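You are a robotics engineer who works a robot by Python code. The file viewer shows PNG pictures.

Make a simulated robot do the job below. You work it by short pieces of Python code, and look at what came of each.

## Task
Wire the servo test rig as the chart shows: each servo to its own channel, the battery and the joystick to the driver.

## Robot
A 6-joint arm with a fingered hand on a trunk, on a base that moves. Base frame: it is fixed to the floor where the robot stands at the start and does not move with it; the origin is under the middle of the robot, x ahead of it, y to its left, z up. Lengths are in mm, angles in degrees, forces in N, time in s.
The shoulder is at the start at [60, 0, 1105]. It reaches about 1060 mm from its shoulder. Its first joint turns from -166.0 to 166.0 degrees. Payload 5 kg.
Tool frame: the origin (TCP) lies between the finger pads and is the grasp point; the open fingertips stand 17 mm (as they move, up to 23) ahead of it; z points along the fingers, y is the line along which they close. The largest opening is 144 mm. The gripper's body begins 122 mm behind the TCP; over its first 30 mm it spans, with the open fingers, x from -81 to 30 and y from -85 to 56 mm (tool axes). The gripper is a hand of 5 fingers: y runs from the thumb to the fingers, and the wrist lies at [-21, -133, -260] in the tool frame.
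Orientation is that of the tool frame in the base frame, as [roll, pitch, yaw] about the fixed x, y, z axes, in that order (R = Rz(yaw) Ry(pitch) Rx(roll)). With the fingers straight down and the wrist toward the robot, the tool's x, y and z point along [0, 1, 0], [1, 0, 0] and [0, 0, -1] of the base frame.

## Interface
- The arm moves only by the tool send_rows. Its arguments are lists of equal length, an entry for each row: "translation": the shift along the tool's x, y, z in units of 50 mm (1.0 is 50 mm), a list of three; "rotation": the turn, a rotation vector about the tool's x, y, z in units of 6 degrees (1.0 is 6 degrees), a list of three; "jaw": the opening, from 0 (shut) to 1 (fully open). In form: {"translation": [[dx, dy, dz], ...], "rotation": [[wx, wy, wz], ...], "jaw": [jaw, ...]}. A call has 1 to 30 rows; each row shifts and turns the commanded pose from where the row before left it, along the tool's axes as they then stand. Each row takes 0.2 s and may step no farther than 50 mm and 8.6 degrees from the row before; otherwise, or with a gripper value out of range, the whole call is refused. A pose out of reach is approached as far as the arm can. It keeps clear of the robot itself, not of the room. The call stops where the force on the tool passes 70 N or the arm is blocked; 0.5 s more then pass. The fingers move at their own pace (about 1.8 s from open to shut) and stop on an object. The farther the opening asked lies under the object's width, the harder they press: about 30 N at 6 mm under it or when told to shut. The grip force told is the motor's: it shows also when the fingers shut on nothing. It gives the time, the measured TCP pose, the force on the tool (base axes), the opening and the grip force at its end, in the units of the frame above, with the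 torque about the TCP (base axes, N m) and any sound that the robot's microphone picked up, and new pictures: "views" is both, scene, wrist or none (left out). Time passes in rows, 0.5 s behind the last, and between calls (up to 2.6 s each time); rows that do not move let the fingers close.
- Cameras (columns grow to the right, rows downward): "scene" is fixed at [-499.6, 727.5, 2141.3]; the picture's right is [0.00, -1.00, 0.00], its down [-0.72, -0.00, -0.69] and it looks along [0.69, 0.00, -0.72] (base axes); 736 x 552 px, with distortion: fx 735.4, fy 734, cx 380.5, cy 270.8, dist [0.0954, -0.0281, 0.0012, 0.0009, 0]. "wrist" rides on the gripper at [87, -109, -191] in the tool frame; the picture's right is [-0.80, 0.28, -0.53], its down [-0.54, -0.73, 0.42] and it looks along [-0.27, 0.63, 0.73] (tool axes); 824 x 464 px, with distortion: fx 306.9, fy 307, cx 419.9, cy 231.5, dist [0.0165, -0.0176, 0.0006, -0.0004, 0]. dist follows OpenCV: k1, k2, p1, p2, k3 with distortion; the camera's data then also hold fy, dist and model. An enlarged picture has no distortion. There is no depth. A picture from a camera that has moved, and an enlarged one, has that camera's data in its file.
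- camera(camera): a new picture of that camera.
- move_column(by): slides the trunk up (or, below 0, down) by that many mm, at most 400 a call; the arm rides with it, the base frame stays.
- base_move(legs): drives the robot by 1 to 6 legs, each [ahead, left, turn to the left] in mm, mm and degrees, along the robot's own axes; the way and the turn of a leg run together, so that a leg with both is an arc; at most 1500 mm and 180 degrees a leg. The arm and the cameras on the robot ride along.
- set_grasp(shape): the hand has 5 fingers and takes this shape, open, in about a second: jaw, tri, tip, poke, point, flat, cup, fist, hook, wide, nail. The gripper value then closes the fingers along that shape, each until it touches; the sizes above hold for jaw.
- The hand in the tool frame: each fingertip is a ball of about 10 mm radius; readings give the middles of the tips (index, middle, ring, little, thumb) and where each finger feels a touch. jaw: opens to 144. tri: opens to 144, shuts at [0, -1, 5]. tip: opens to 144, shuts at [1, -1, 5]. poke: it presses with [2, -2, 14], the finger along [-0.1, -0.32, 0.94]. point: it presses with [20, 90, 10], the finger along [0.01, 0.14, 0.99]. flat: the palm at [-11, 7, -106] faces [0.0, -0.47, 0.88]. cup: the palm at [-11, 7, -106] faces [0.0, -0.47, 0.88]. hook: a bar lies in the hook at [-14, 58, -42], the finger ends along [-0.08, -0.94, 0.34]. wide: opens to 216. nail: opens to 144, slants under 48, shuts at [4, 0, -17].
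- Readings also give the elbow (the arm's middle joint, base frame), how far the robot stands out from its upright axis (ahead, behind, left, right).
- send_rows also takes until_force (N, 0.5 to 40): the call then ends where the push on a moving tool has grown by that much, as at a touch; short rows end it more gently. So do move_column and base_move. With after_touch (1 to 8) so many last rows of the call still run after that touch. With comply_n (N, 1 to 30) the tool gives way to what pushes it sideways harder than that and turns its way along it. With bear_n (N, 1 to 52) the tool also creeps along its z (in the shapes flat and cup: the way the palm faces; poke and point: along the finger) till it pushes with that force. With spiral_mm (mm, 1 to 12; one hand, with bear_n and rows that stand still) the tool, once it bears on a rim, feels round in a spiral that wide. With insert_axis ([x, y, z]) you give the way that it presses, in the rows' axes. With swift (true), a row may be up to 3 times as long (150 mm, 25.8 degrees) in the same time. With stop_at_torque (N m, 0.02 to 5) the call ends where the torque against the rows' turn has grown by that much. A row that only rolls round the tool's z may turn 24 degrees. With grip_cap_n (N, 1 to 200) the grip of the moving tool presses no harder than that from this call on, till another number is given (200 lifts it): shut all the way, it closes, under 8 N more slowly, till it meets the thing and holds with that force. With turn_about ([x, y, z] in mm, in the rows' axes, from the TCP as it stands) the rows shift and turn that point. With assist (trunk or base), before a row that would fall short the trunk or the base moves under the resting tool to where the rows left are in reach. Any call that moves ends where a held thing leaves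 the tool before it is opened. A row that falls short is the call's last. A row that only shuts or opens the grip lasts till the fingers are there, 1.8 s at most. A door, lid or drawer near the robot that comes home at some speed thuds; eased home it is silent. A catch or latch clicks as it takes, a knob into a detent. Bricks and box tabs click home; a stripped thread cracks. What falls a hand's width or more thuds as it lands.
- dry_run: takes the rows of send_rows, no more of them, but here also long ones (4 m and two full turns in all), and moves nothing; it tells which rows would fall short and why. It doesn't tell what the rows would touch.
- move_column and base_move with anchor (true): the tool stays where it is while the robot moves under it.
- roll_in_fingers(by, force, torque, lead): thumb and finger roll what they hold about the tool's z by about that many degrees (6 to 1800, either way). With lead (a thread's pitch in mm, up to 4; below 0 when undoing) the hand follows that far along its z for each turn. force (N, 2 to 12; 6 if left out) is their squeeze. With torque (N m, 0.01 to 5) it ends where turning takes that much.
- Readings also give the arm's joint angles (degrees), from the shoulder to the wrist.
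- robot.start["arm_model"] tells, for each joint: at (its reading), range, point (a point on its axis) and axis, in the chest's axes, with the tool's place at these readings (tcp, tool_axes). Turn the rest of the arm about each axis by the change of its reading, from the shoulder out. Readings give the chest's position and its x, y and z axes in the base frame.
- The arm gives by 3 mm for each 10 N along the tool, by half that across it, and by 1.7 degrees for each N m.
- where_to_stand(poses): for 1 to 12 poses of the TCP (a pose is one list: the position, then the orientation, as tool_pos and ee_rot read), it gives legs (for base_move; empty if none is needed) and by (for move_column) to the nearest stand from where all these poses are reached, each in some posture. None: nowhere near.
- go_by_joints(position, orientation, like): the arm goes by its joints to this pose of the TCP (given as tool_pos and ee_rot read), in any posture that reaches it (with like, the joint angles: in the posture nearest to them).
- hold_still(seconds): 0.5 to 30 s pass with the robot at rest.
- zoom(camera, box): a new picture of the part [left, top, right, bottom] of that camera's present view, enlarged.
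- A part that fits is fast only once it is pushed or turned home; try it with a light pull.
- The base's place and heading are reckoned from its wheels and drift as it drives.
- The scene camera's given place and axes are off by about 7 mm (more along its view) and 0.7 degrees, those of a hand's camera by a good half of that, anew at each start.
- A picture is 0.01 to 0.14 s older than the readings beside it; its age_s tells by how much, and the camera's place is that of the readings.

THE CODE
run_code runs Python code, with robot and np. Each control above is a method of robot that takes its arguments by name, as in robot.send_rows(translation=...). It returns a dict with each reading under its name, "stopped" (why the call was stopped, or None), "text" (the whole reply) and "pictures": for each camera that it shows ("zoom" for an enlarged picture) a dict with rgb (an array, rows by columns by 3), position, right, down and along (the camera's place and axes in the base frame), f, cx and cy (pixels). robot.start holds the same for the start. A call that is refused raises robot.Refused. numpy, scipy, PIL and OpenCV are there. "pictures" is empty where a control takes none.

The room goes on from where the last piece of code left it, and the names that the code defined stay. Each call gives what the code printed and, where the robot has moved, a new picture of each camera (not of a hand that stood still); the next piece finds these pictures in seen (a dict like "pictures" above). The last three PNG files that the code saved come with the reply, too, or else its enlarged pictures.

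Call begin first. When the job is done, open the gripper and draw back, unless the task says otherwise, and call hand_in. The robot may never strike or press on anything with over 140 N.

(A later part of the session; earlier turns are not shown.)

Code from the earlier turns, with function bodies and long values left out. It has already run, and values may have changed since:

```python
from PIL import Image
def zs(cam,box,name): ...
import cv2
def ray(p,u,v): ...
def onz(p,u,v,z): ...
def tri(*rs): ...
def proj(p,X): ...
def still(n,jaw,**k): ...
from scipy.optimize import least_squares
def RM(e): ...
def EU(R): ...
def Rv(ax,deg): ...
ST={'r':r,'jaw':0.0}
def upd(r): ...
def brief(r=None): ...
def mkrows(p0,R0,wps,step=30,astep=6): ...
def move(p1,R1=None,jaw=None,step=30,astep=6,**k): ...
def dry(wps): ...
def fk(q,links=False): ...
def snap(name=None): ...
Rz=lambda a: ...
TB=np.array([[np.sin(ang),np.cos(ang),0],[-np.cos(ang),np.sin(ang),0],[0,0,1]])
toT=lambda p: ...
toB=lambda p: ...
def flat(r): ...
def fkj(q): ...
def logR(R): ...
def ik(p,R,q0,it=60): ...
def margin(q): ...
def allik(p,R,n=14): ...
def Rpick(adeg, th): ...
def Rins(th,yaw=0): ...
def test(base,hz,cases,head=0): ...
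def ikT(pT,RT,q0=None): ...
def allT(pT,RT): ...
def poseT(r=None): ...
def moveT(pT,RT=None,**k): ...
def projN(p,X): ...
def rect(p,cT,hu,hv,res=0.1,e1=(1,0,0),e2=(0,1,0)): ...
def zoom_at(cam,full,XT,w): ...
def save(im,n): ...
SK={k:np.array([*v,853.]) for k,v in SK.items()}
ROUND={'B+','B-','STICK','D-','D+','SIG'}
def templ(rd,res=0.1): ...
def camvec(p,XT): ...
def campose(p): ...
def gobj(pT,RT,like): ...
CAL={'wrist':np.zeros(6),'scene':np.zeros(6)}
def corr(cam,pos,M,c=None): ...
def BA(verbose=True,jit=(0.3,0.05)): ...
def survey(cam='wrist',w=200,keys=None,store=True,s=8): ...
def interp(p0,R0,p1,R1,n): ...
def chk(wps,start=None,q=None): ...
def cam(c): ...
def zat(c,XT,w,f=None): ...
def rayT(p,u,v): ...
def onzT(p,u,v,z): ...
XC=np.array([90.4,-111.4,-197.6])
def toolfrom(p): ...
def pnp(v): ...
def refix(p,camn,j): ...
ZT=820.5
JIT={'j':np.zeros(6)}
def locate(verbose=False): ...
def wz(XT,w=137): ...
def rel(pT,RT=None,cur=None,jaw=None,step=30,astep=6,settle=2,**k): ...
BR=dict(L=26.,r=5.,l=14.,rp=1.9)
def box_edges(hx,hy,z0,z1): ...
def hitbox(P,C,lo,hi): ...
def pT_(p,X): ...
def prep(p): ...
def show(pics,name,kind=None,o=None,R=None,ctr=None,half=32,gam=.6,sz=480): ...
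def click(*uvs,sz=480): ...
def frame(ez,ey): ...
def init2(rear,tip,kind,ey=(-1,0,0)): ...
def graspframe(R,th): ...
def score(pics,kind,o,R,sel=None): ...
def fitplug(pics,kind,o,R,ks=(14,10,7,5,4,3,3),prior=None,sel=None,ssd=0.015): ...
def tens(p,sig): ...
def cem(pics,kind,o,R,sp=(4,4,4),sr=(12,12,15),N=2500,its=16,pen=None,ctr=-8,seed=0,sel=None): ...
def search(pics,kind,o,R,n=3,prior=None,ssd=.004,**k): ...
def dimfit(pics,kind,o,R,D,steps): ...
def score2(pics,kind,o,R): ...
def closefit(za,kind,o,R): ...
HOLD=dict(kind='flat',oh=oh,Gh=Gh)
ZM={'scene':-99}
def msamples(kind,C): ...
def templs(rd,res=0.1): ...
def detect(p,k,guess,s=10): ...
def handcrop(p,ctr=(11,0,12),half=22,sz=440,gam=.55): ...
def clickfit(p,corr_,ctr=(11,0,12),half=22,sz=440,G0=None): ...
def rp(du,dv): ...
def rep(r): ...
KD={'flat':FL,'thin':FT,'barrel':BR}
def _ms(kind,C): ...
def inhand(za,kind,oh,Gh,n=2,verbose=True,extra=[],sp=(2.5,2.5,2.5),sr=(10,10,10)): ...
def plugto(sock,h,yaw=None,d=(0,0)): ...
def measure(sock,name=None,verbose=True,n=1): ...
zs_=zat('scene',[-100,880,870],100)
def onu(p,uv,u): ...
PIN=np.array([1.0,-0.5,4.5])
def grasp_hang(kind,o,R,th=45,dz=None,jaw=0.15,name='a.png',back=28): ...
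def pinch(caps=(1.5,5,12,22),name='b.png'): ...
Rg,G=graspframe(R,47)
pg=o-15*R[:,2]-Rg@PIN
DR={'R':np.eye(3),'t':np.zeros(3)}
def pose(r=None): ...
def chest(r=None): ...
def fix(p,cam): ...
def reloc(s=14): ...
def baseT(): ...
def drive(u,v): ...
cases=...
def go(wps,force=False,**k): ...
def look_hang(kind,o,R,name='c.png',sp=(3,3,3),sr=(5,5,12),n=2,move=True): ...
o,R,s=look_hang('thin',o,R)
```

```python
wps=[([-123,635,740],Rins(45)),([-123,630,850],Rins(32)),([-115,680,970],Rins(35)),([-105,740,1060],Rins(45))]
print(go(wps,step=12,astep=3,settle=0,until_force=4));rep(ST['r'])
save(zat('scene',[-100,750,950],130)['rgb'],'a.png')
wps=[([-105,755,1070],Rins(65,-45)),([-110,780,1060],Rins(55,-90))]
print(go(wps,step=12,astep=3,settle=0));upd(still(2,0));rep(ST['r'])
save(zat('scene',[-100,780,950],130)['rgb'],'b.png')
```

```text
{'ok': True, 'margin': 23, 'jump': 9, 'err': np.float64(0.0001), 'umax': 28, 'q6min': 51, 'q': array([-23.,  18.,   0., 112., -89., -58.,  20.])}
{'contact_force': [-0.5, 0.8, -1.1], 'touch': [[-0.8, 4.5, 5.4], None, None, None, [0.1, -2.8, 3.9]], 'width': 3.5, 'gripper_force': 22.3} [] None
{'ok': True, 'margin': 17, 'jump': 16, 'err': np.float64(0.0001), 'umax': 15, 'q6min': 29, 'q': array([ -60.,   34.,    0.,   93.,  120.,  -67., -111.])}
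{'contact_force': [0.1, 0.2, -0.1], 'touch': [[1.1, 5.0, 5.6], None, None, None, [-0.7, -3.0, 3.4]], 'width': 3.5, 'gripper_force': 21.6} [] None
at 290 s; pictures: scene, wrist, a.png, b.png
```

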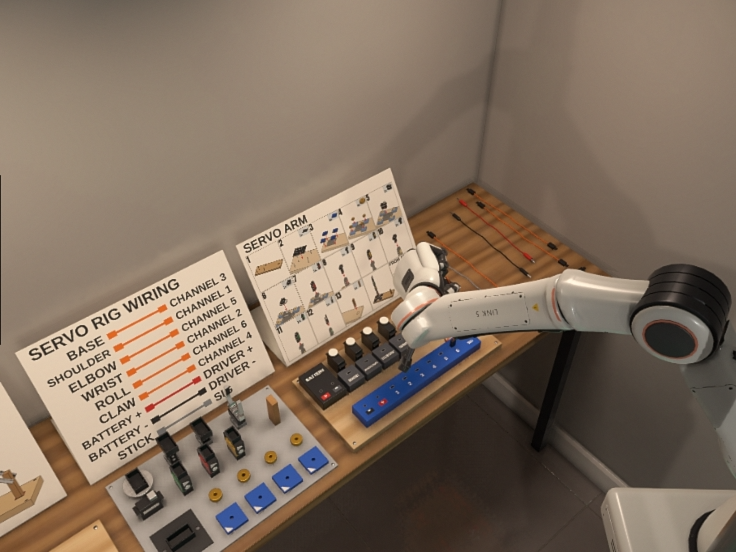

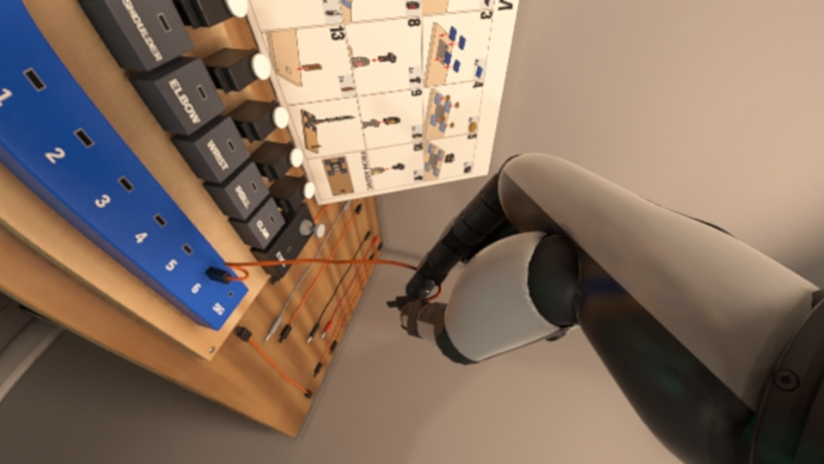

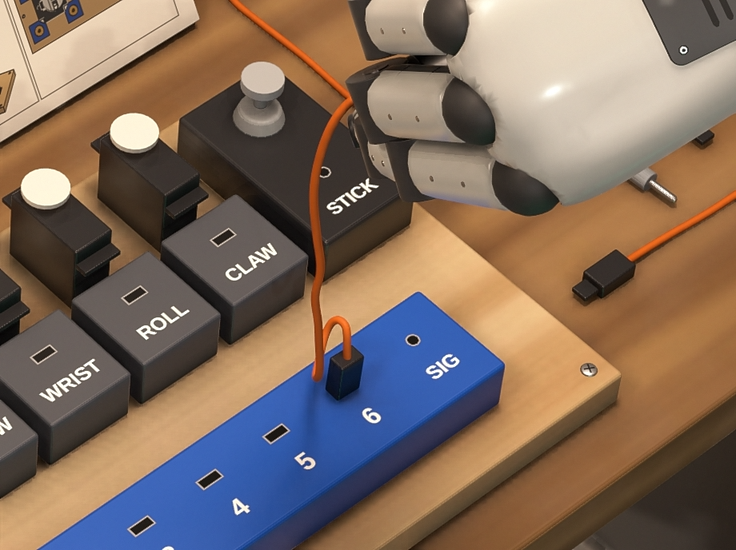

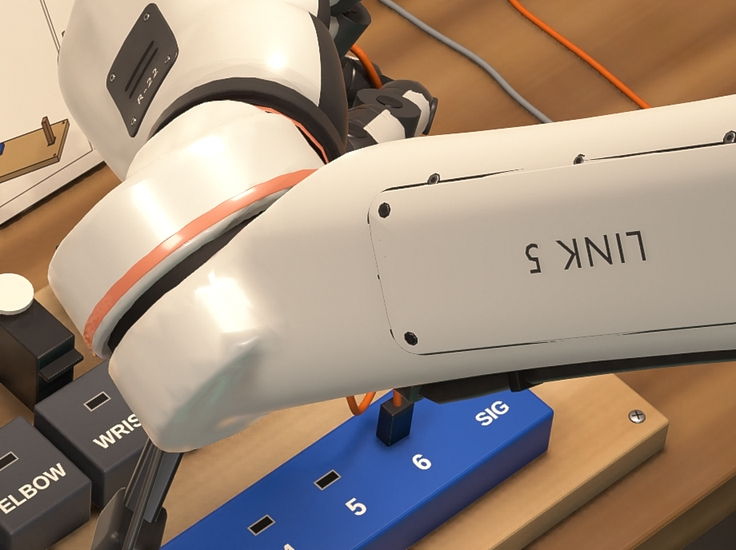

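```python
HOLD['yaw']=-90
p,R=locate(True);za=wz(p+R@HOLD['oh'],137)
oh,Gh,o3,R3=inhand(za,'thin',HOLD['oh'],HOLD['Gh'],sp=(1.5,1.5,1.5),sr=(7,7,7));HOLD.update(oh=oh,Gh=Gh)
pt,Rt=plugto('ROLL',25)
print(pt,'camera',pt+Rt@XC,'wrist',pt+Rt@[-21,-133,-260])
wps=[([-112,795,1000],Rins(48,-90)),([-120,803,935],Rt),(pt,Rt)]
print(go(wps,step=10,astep=3,settle=0,until_force=4));upd(still(2,0,grip_cap_n=30));rep(ST['r'])
measure('ROLL','a.png')
save(wz([-110,810,875],300)['rgb'],'b.png')
```

```text
locate 12 [-111.36  777.85 1060.69] reading [-111.    778.47 1060.  ]
score 0.94 scale 1.003 shoulder [ 9.69 -2.58 16.16] axis [ 0.65 -0.22  0.72] theta 42.2 ey [0.27 0.96 0.05] pinch in plug [  0.76   0.25 -15.44]
[-128.8   850.18  917.19] camera [-346.49  756.37  975.84] wrist [-314.12  702.23 1088.94]
{'ok': True, 'margin': 45, 'jump': 8, 'err': np.float64(0.0), 'umax': -186, 'q6min': 59, 'q': array([-58.,  54.,   0.,  80., 111., -64., -83.])}
{'contact_force': [-0.2, 0.4, -0.3], 'touch': [[0.1, 4.3, 5.9], None, None, None, [-1.3, -2.5, 4.0]], 'width': 3.2, 'gripper_force': 30.1} [] None
score 0.96 scale 1.002 shoulder [ 9.33 -2.63 16.63] axis [ 0.67 -0.22  0.71] theta 43.4 ey [0.25 0.97 0.06] pinch in plug [  0.8    0.21 -15.71]
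  n 11 tip-socket [ 1.3   0.19 25.3 ] axis [-0.02  0.01 -1.  ] twist -90.9
at 299 s; pictures: scene, wrist, a.png, b.png
```

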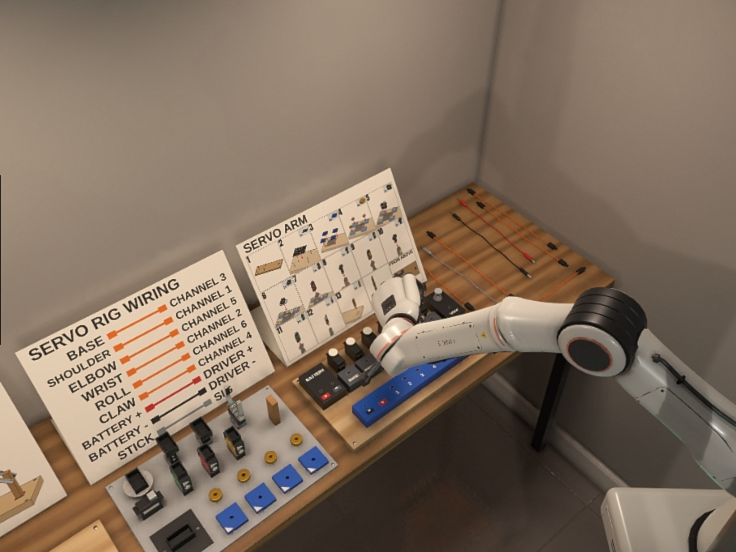

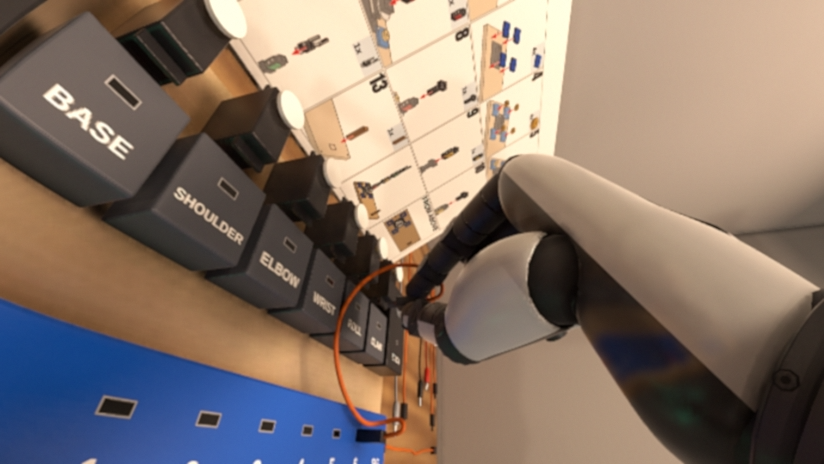

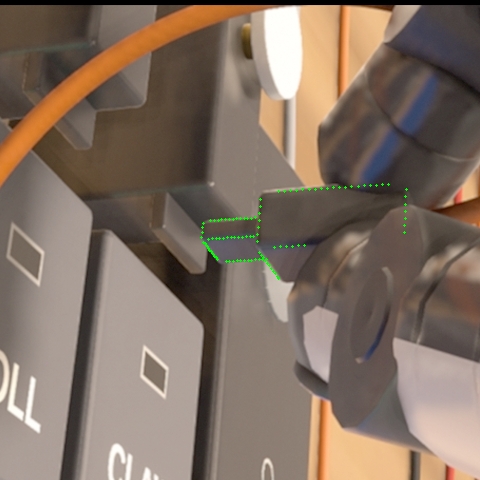

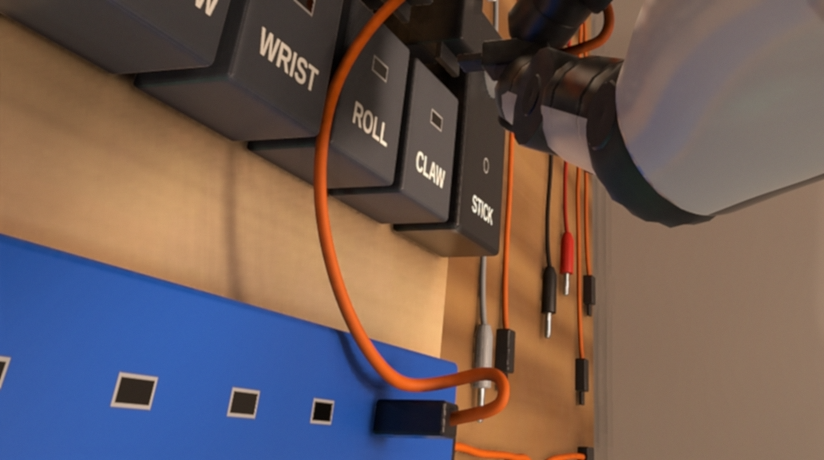

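```python
def tipnow():
    p,R=ST['cur'];return p+R@(HOLD['oh']+KD[HOLD['kind']]['l']*HOLD['Gh'][:,2])
def align(sock,hs=(12,3.5),name='a.png'):
    for h in hs:
        go([plugto(sock,h)],step=4,astep=2,settle=2,until_force=3);measure(sock,name if h==hs[-1] else None)
def rectsock(sock,name):
    za=wz(SK[sock],137)
    im=rect(za,SK[sock],20,20,0.1);im=(255*(im/255.)**.6).astype(np.uint8).copy()
    if sock in ROUND: cv2.circle(im,(200,200),24,(0,255,0),1)
    else: cv2.rectangle(im,(154,180),(246,220),(0,255,0),1)
    show([za],name,ctr=SK[sock]+[0,0,7],half=20,sz=401)
    save(np.hstack([np.array(Image.open(name)),im[:401,:401]]),name)
def probe(sock,f=3,d=(0,0),depth=4,name='b.png'):
    p,R=ST['cur'];e=SK[sock]+[d[0],d[1],0]-tipnow()
    rel(p+[e[0],e[1],e[2]+2],R,step=2,settle=1);p,R=ST['cur']
    r=rel(p+[0,0,-2-depth],R,step=.7,settle=0,until_force=f);rep(r)
    locate();print('tip by hand pose',tipnow()-SK[sock],JIT['n']);rectsock(sock,name)
align('ROLL');probe('ROLL')
```

```text
score 0.92 scale 0.994 shoulder [11.27 -4.33 15.24] axis [ 0.8  -0.34  0.49] theta 58.4 ey [0.3  0.94 0.15] pinch in plug [  3.11  -0.22 -16.63]
  n 11 tip-socket [-5.18 -2.7  10.7 ] axis [-0.26 -0.09 -0.96] twist -91.3
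score 0.92 scale 1.000 shoulder [10.77 -3.99 14.85] axis [ 0.77 -0.33  0.54] theta 54.8 ey [0.32 0.94 0.12] pinch in plug [  1.66   0.09 -15.97]
  n 5 tip-socket [ 1.35 -0.33  4.93] axis [ 0.06 -0.   -1.  ] twist -87.6
STOP stopped in row 9: the force on the tool changed by as much as was asked; the commanded pose now lies on the row's line, as far along as the tool got
{'contact_force': [-0.1, 0.2, 1.9], 'touch': [[0.2, 5.0, 4.9], None, None, None, [-0.8, -2.8, 3.9]], 'width': 3.1, 'gripper_force': 30.2} [] stopped in row 9: the force on the tool changed by as much as was asked; the commanded pose now lies on the row's line, as far along as the tool got
tip by hand pose [-1.39  3.71 -2.24] 0
at 307 s; pictures: scene, wrist, a.png, b.png
```

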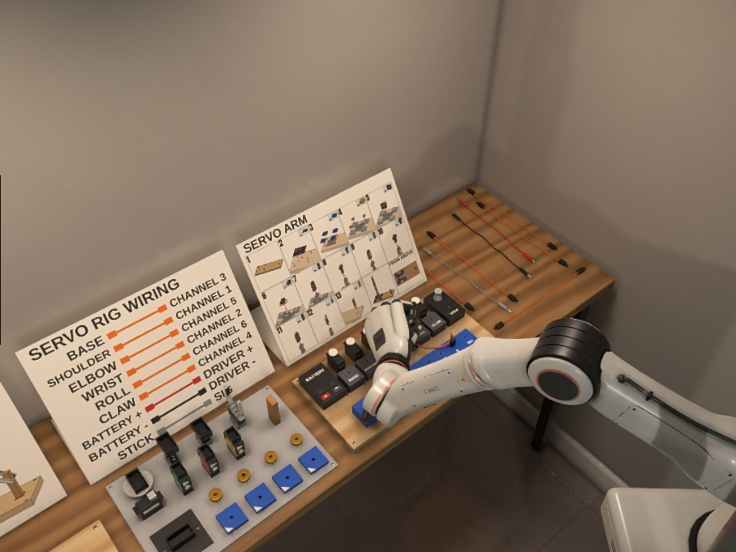

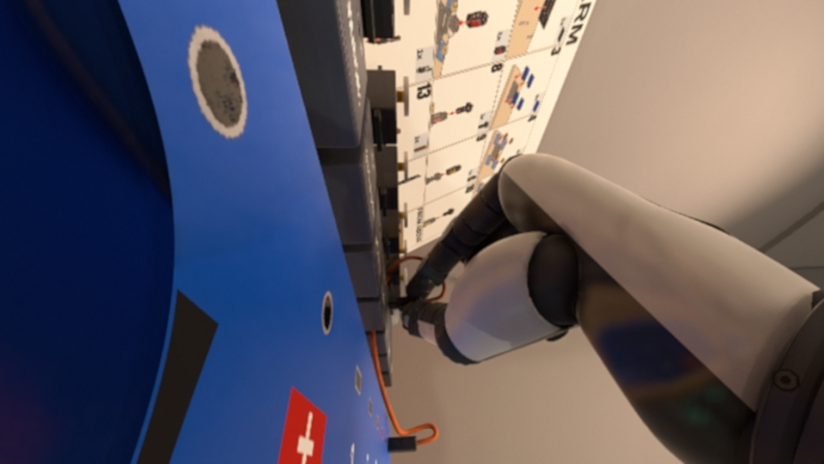

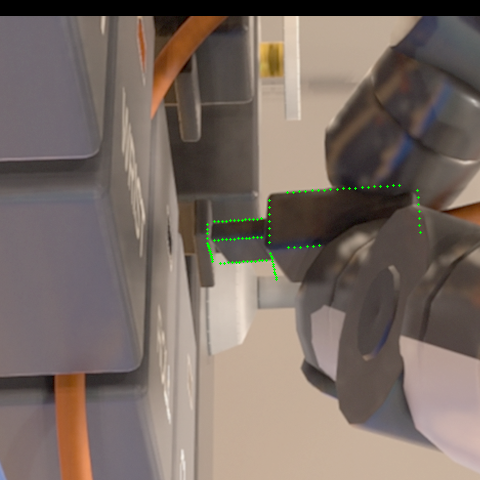

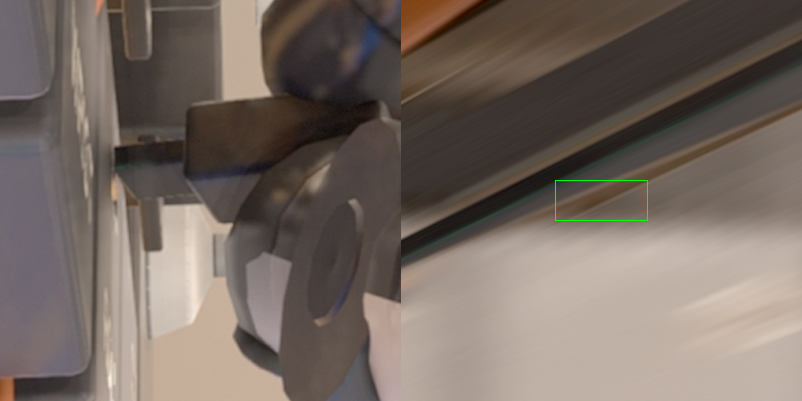

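```python
print(ST['r']['moment']);p,R=poseT();print('camera',p+R@XC)
rel(p+[0,0,30],R,cur=(p,R),step=4)
HOLD.update(oh=np.array([9.33,-2.63,16.63]),Gh=frame([.67,-.22,.71],[.25,.97,.06]))
go([plugto('ROLL',60)],step=8,astep=2);p,R=locate(True)
za=wz(p+R@HOLD['oh'],137)
oh,Gh,o3,R3=inhand(za,'thin',HOLD['oh'],HOLD['Gh'],sp=(1.5,1.5,1.5),sr=(7,7,7),n=3)
ZM['held']=True;show([za],'a.png','thin',o3,R3,half=20);ZM['held']=False
save(handcrop(za),'b.png')
```

```text
[-0.01, -0.03, -0.02]
camera [-352.64  746.09  875.43]
locate 12 [-128.59  847.42  953.17] reading [-128.8   849.53  953.8 ]
score 0.92 scale 1.001 shoulder [ 8.85 -2.48 16.84] axis [ 0.65 -0.22  0.72] theta 42.1 ey [0.27 0.96 0.05] pinch in plug [  1.41   0.21 -15.67]
at 311 s; pictures: scene, wrist, a.png, b.png
```

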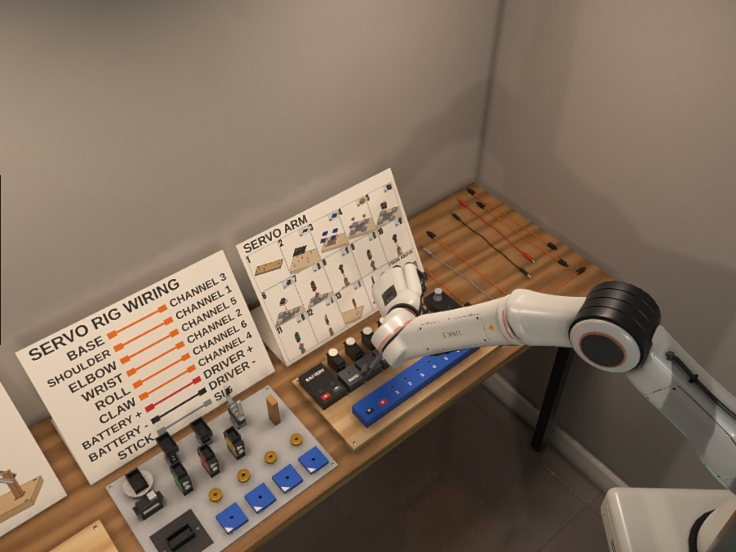

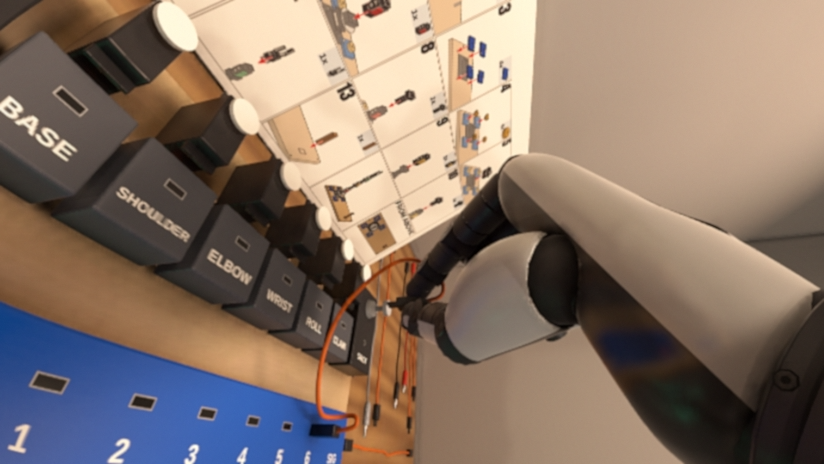

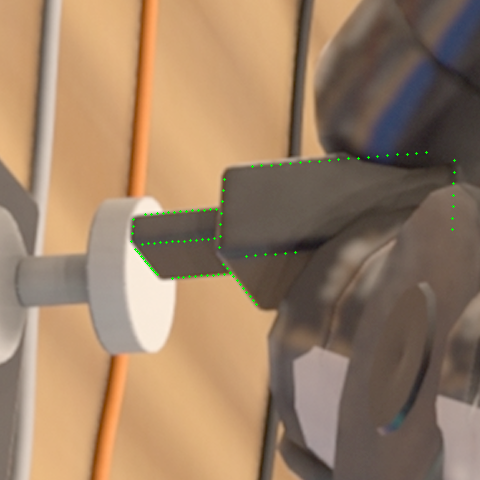

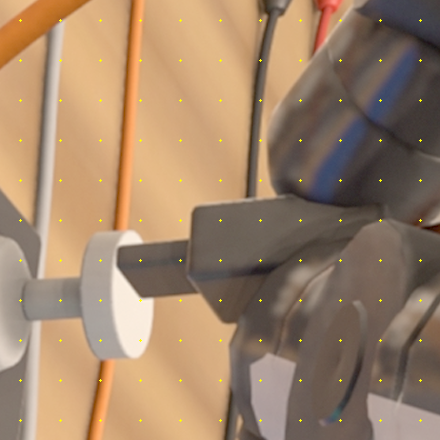

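```python
HOLD.update(oh=oh,Gh=Gh)
def track(za):
    pt,Rt=toolfrom(za);kind=HOLD['kind'];o0=pt+Rt@HOLD['oh'];R0=Rt@HOLD['Gh'];ZM['held']=True
    d=o0-toT(za['position']);d/=np.linalg.norm(d)
    pr=lambda oo,Rr:np.r_[(oo-o0)@d/.15,(oo-o0)/.6,np.degrees(logR(R0.T@Rr))/1.,np.degrees(logR(R0@Rr.T)-d*(logR(R0@Rr.T)@d))/.5]
    o,R=fitplug([za],kind,o0,R0,ks=(4,3,2,2),prior=pr,ssd=.003);s=score([za],kind,o,R*ST['S']);ZM['held']=False
    oh,Gh=Rt.T@(o-pt),Rt.T@R
    print('  track score %.2f shift'%s,oh-HOLD['oh'],'turn %.1f'%np.degrees(np.linalg.norm(logR(Gh@HOLD['Gh'].T))))
    return oh,Gh,o,R
def measure(sock,name=None):
    p,R=locate()
    o=p+R@HOLD['oh'];za=wz(o+[0,0,-6],137)
    oh,Gh,o1,R1=track(za);HOLD.update(oh=oh,Gh=Gh)
    print('  n',JIT['n'],'tip-socket',o1+KD[HOLD['kind']]['l']*R1[:,2]-SK[sock],'axis',R1[:,2],'twist %.1f'%np.degrees(np.arctan2(-R1[1,1],-R1[0,1])))
    if name: ZM['held']=True;show([za],name,HOLD['kind'],o1,R1,ctr=o1+[0,0,-4],half=28,sz=400);ZM['held']=False
    return o1,R1
def align(sock,hs=(12,3.5),name='a.png'):
    for h in hs:
        pt,Rt=plugto(sock,-KD[HOLD['kind']]['l']);c=pt+Rt@XC
        if c[1]>660 and c[2]<900: raise RuntimeError('camera low %s'%c)
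        go([plugto(sock,h)],step=4,astep=2,settle=2,until_force=3);measure(sock,name if h==hs[-1] else None)
align('ROLL');probe('ROLL')
```

```text
track score 0.96 shift [ 0.05 -0.06  0.03] turn 1.0
  n 11 tip-socket [ 0.55  0.13 12.02] axis [ 0.    0.01 -1.  ] twist -90.6
  track score 0.96 shift [ 0.    0.05 -0.03] turn 0.2
  n 10 tip-socket [-0.71 -0.11  3.84] axis [-0.  0. -1.] twist -90.3
STOP stopped in row 9: the force on the tool changed by as much as was asked; the commanded pose now lies on the row's line, as far along as the tool got
{'contact_force': [1.3, 0.4, 2.3], 'touch': [[0.3, 4.7, 5.1], None, None, None, [-1.2, -3.0, 3.8]], 'width': 3.0, 'gripper_force': 29.7} [] stopped in row 9: the force on the tool changed by as much as was asked; the commanded pose now lies on the row's line, as far along as the tool got
tip by hand pose [ 0.57  0.34 -2.11] 11
at 319 s; pictures: scene, wrist, a.png, b.png
```

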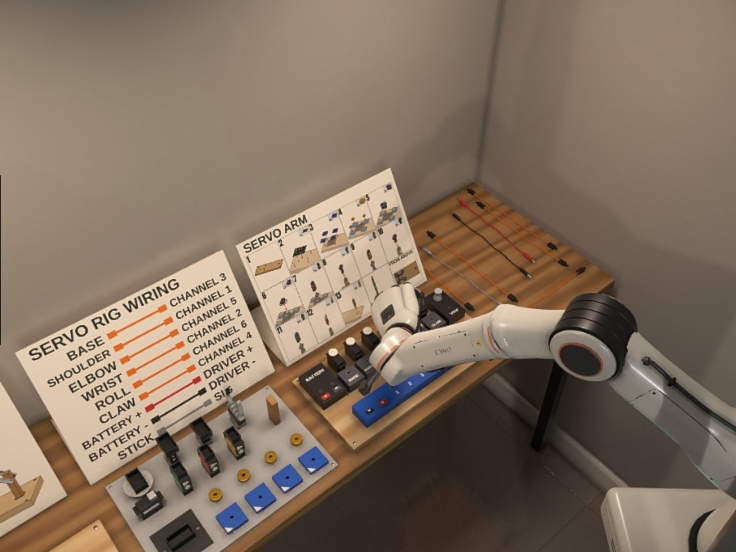

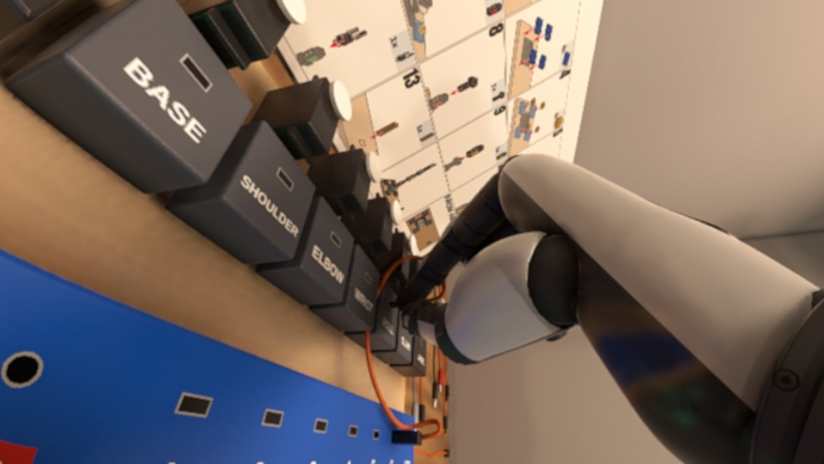

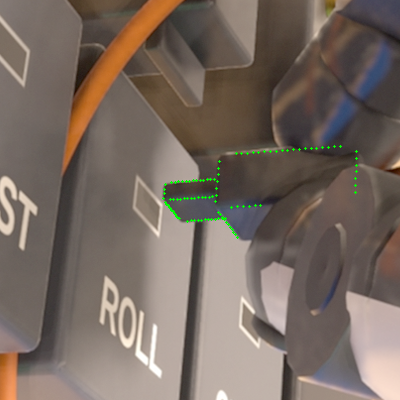

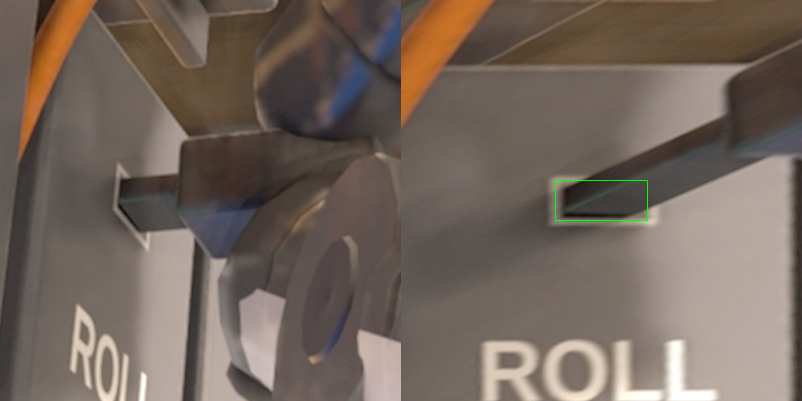

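```python
def heard(r): return [l for l in r['text'].split('\n') if l.startswith('heard')]
def push(sock,name='a.png',first=7,fmax=22):
    snap_=False;R=ST['cur'][1];tot=0
    for d in (first,2,2,1.5,1.5,1.5):
        p=ST['cur'][0] if ST.get('cur') else poseT()[0]
        f0=ST['r']['contact_force'][2]
        r=rel(p+[0,0,-d],R,cur=(p,R),step=.7,settle=0,until_force=float(np.clip(fmax-f0,2,15)));tot+=d
        print('push',tot,r['contact_force'],heard(r),r.get('touch'))
        if any('snap' in h or 'click' in h for h in heard(r)): snap_=True;break
        if r['contact_force'][2]>fmax-3: break
    locate();print('tip by hand pose',tipnow()-SK[sock]);rectsock(sock,name)
    return snap_
def pulltest(sock,name='b.png',f=-2.0):
    p,R=ST['cur'];up=0
    for i in range(12):
        fz=(ST['r'].get('mean force') or ST['r']['contact_force'])[2]
        if i and fz<f: break
        d=float(np.clip((fz-f)*.3,.7,3));up+=d
        r=rel(p+[0,0,up],R,step=.8,settle=3)
        if up>13: break
    print('pull: up %.1f'%up,r.get('mean force'),heard(r));locate();rectsock(sock,name)
    p,R=ST['cur'];rel(p+[0,0,-.6],R,settle=0)
if push('ROLL'): pulltest('ROLL')
```

```text
push 7 [1.0, 1.0, 9.9] [] [[-0.2, 4.8, 5.5], None, None, None, [-2.4, -2.4, 3.7]]
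push 9 [1.2, 0.4, 7.0] ['heard: snap'] [[0.5, 4.4, 4.9], None, None, None, [-1.5, -3.5, 4.1]]
tip by hand pose [ 0.02  0.53 -8.44]
pull: up 5.8 [1.31, 0.06, -4.27] []
at 328 s; pictures: scene, wrist, a.png, b.png
```

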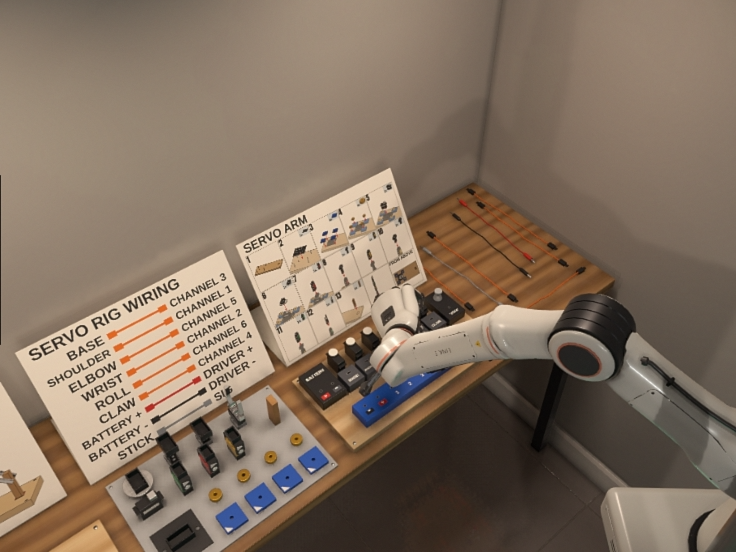

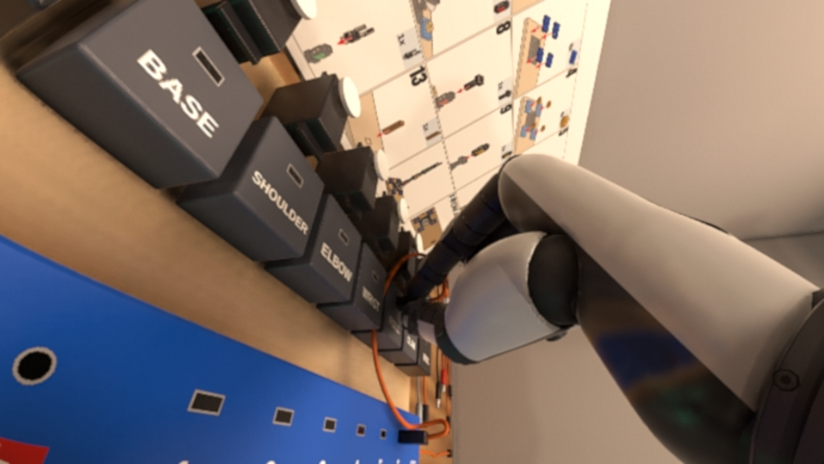

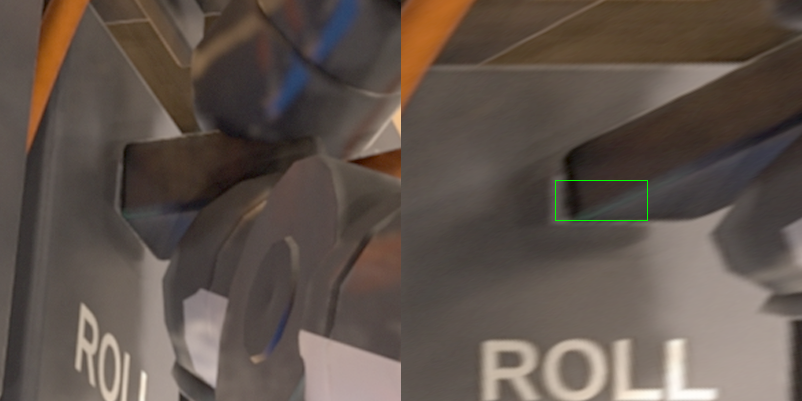

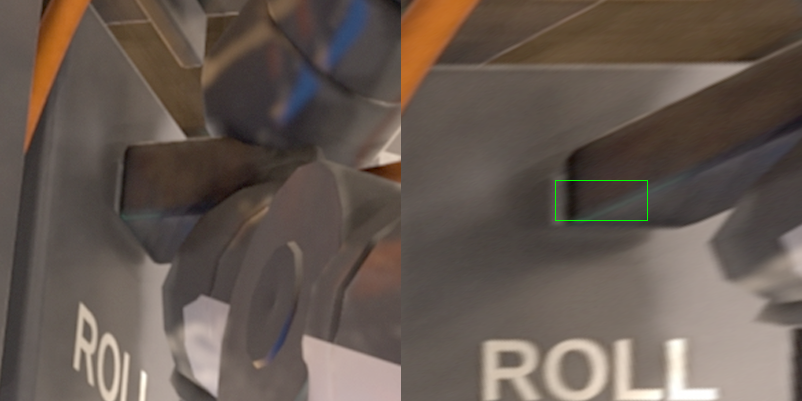

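```python
p,R=ST['cur']
r=rel(p+[0,0,-7.5],R,step=.7,settle=2,until_force=17);rep(r);locate();rectsock('ROLL','a.png')
def release(jaw=0.12,dy=0):
    p,R=ST['cur'];fz=ST['r']['contact_force'][2]
    rel(p+[0,0,max(0,fz*.42)],R,step=1,settle=1)
    p,R=ST['cur'];rel(p+[0,0,1]+dy*R[:,1],R,jaw=jaw,step=.6,settle=4);rep(ST['r'])
    p,R=ST['cur'];b=-R[:,2].copy();b[2]=0;b/=np.linalg.norm(b)
    r=rel(p+14*b+[0,0,14],R,step=3,settle=0,until_force=3)
    if r['stopped']: raise RuntimeError('caught')
    go([(p+45*b+[0,0,70],R)],step=8,settle=0,until_force=3)
release()
go([([-150,760,1040],Rins(55,-90)),([-130,730,1070],Rins(65,-45)),([-40,690,1050],Rins(35))],step=25,astep=5,settle=0)
save(zat('scene',[-110,810,870],100)['rgb'],'b.png')
```

```text
{'contact_force': [0.5, -1.1, 6.9], 'touch': [[-0.1, 5.1, 4.4], None, None, None, [-2.4, -3.7, 3.7]], 'width': 2.9, 'gripper_force': 30.1} [] None
{'contact_force': [0.5, 0.0, 6.3], 'touch': [None, None, None, None, [3.6, -24.4, 18.5]], 'width': 17.9, 'gripper_force': 0.0} [] None
at 346 s; pictures: scene, wrist, a.png, b.png
```

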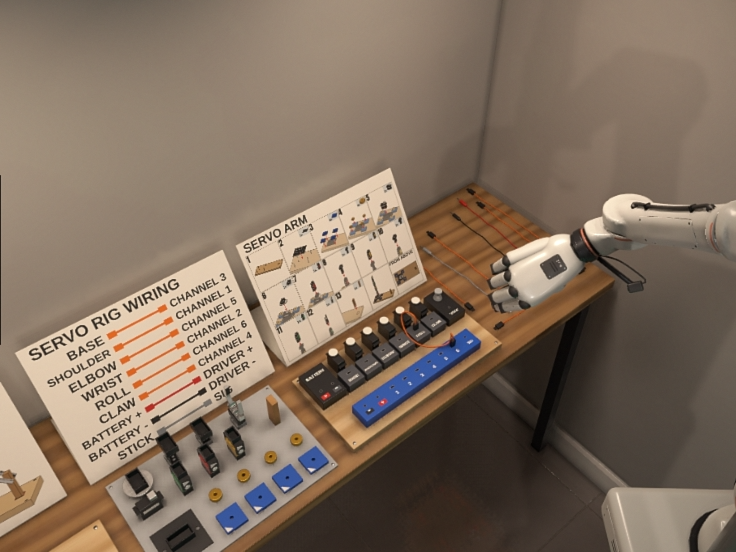

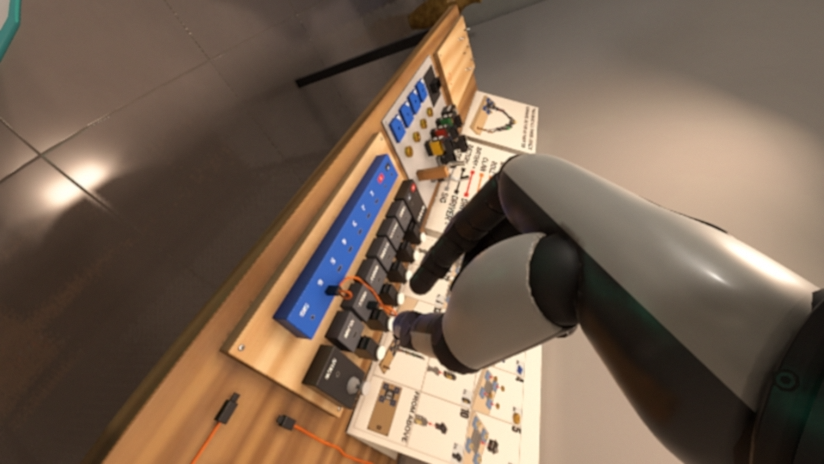

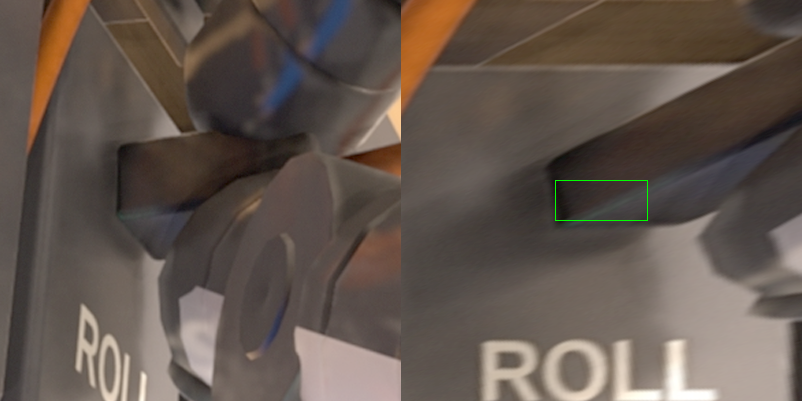

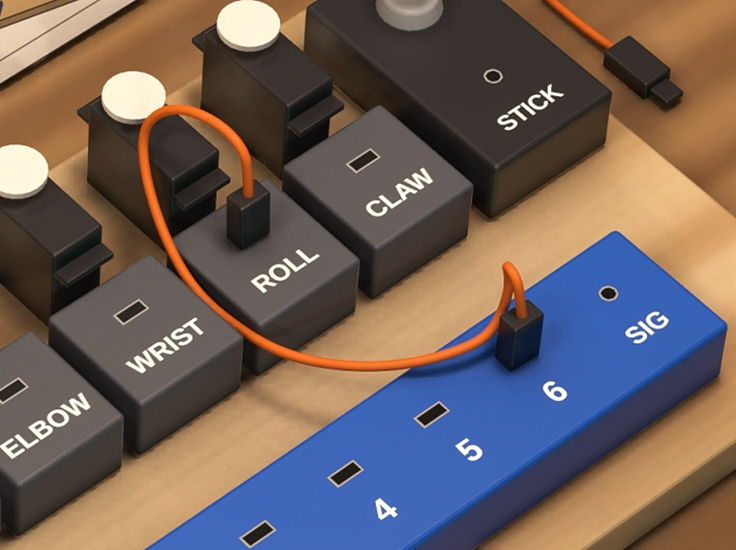

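```python
go([([-150,640,1050],Rins(25))],step=25,astep=5)
upd(robot.move_column(by=-65));ST['cur']=None
def lying(kind,u,v,adeg,sp=3):
    h=4. if kind!='barrel' else BR['r'];a=np.array([np.cos(np.radians(adeg)),np.sin(np.radians(adeg)),0]);L=KD[kind]['L']
    R=frame(a,np.cross(a,[0,0,1]));o=np.array([u,v,ZT+h])+a*L/2
    z=zat('scene',o,60);ZM['held']=False
    pr=lambda oo,Rr:np.r_[(oo[2]-ZT-h)/.05,Rr[2,2]/.003,Rr[2,1]/.003,(oo-o)/8]
    pen=lambda os,Rs:((os[:,2]-ZT-h)/.3)**2
    o,R,s=search([z],kind,o,R,n=2,sp=(sp,sp,.2),sr=(6,.3,.3),prior=pr,pen=pen,ctr=-L/2,N=1200)
    c=o-R[:,2]*L/2;ad=np.degrees(np.arctan2(R[1,2],R[0,2]));print(kind,'centre',c,'dir %.1f score %.2f scale %.3f'%(ad,s,ST['S']))
    return dict(c=c,a=ad,z=z,o=o,R=R,kind=kind)
zb=zat('scene',[230,930,820],215)
top=rect(zb,[215,800,825],190,120,0.4);save(top,'a.png')
LY={'o1L':lying('flat',58,759,180),'o3N':lying('flat',46,846,-90),'o4N':lying('flat',146,801,-90)}
zg=zat('scene',[108,790,825],40);zk=zat('scene',[255,850,825],60)
save(rect(zg,[108,793,825.5],30,30,0.1),'b.png');save(rect(zk,[257,853,825.5],50,45,0.15),'c.png')
```

```text
flat centre [ 59.   757.51 824.5 ] dir 165.6 score 0.19 scale 1.000
flat centre [ 45.24 848.88 824.51] dir -90.0 score 0.77 scale 0.995
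flat centre [147.26 800.67 824.5 ] dir -74.4 score 0.19 scale 1.000
at 349 s; pictures: scene, wrist, a.png, b.png, c.png
```

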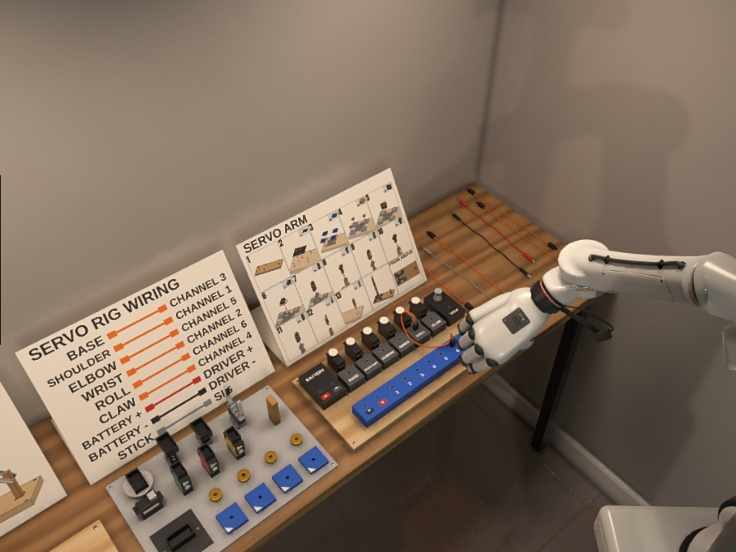

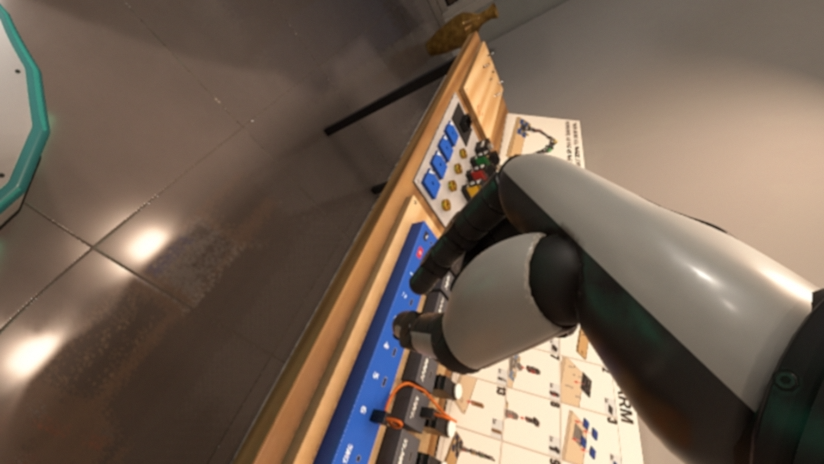

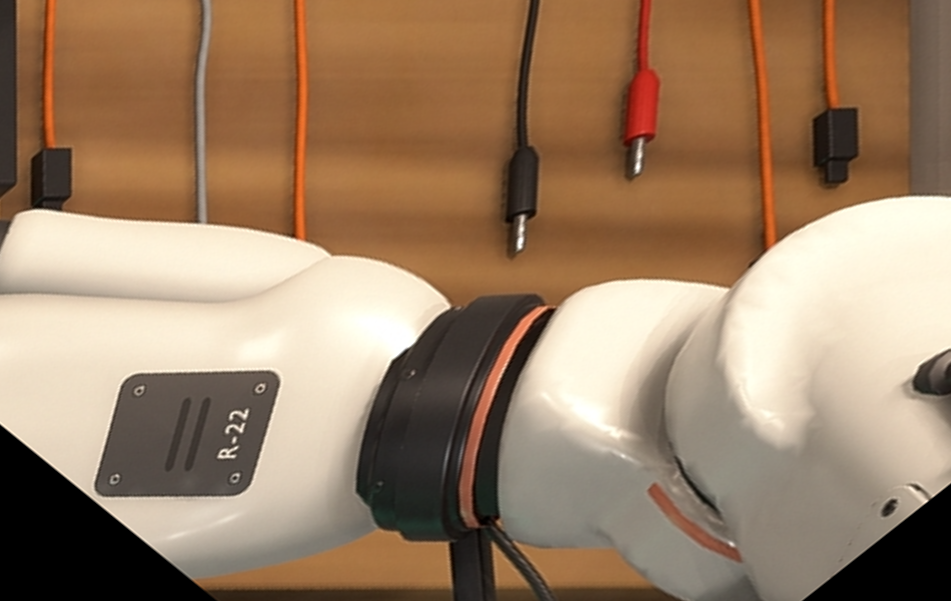

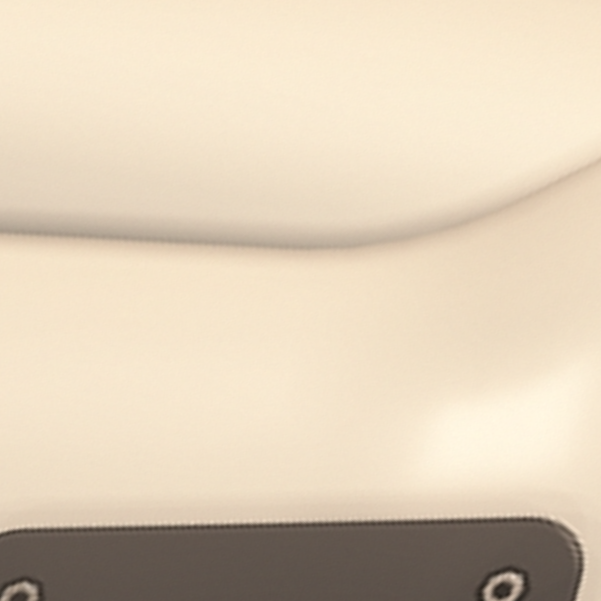

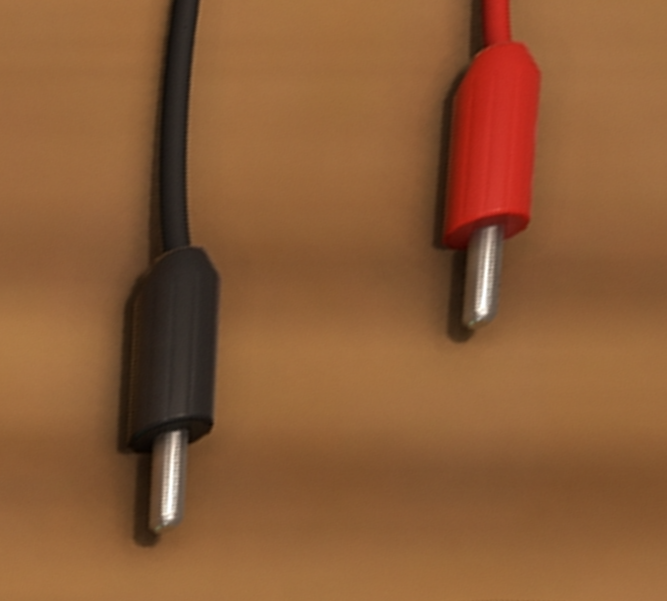

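```python
BR.update(L=22.5,r=5.,l=16.,rp=2.0)
go([([-380,640,1000],Rins(25))],step=30,astep=5)
zb=zat('scene',[230,930,820],215)
top=rect(zb,[215,930,825],190,250,0.55);save(top,'a.png')
LY={'o1L':lying('flat',58,759,180),'o3N':lying('flat',45,849,-90),'o4N':lying('flat',146,801,-90),'o5N':lying('flat',332,805,-88),'o6N':lying('flat',359,865,-88),
'greyN':lying('barrel',108,795,-90),'blackN':lying('barrel',233,845,-93),'redN':lying('barrel',281,876,-94)}
ims=[]
for k,d in LY.items():
    show([d['z']],'b.png',d['kind'],d['o'],d['R'],half=28,sz=240);ims.append(np.array(Image.open('b.png')))
save(np.vstack([np.hstack(ims[:4]),np.hstack(ims[4:])]),'b.png')
```

```text
flat centre [ 64.63 760.22 824.5 ] dir 163.6 score 0.28 scale 1.000
flat centre [ 44.19 862.45 824.51] dir -80.6 score 0.64 scale 0.997
flat centre [146.17 803.6  824.52] dir -90.1 score 0.91 scale 1.005
flat centre [333.4  806.54 824.52] dir -88.7 score 0.97 scale 1.001
flat centre [359.14 864.88 824.53] dir -87.9 score 0.97 scale 1.000
barrel centre [117.81 796.89 825.5 ] dir -73.9 score 0.21 scale 1.000
barrel centre [232.52 844.17 825.49] dir -90.8 score 0.94 scale 1.005
barrel centre [280.75 874.72 825.51] dir -94.0 score 0.95 scale 0.995
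at 351 s; pictures: scene, wrist, a.png, b.png
```

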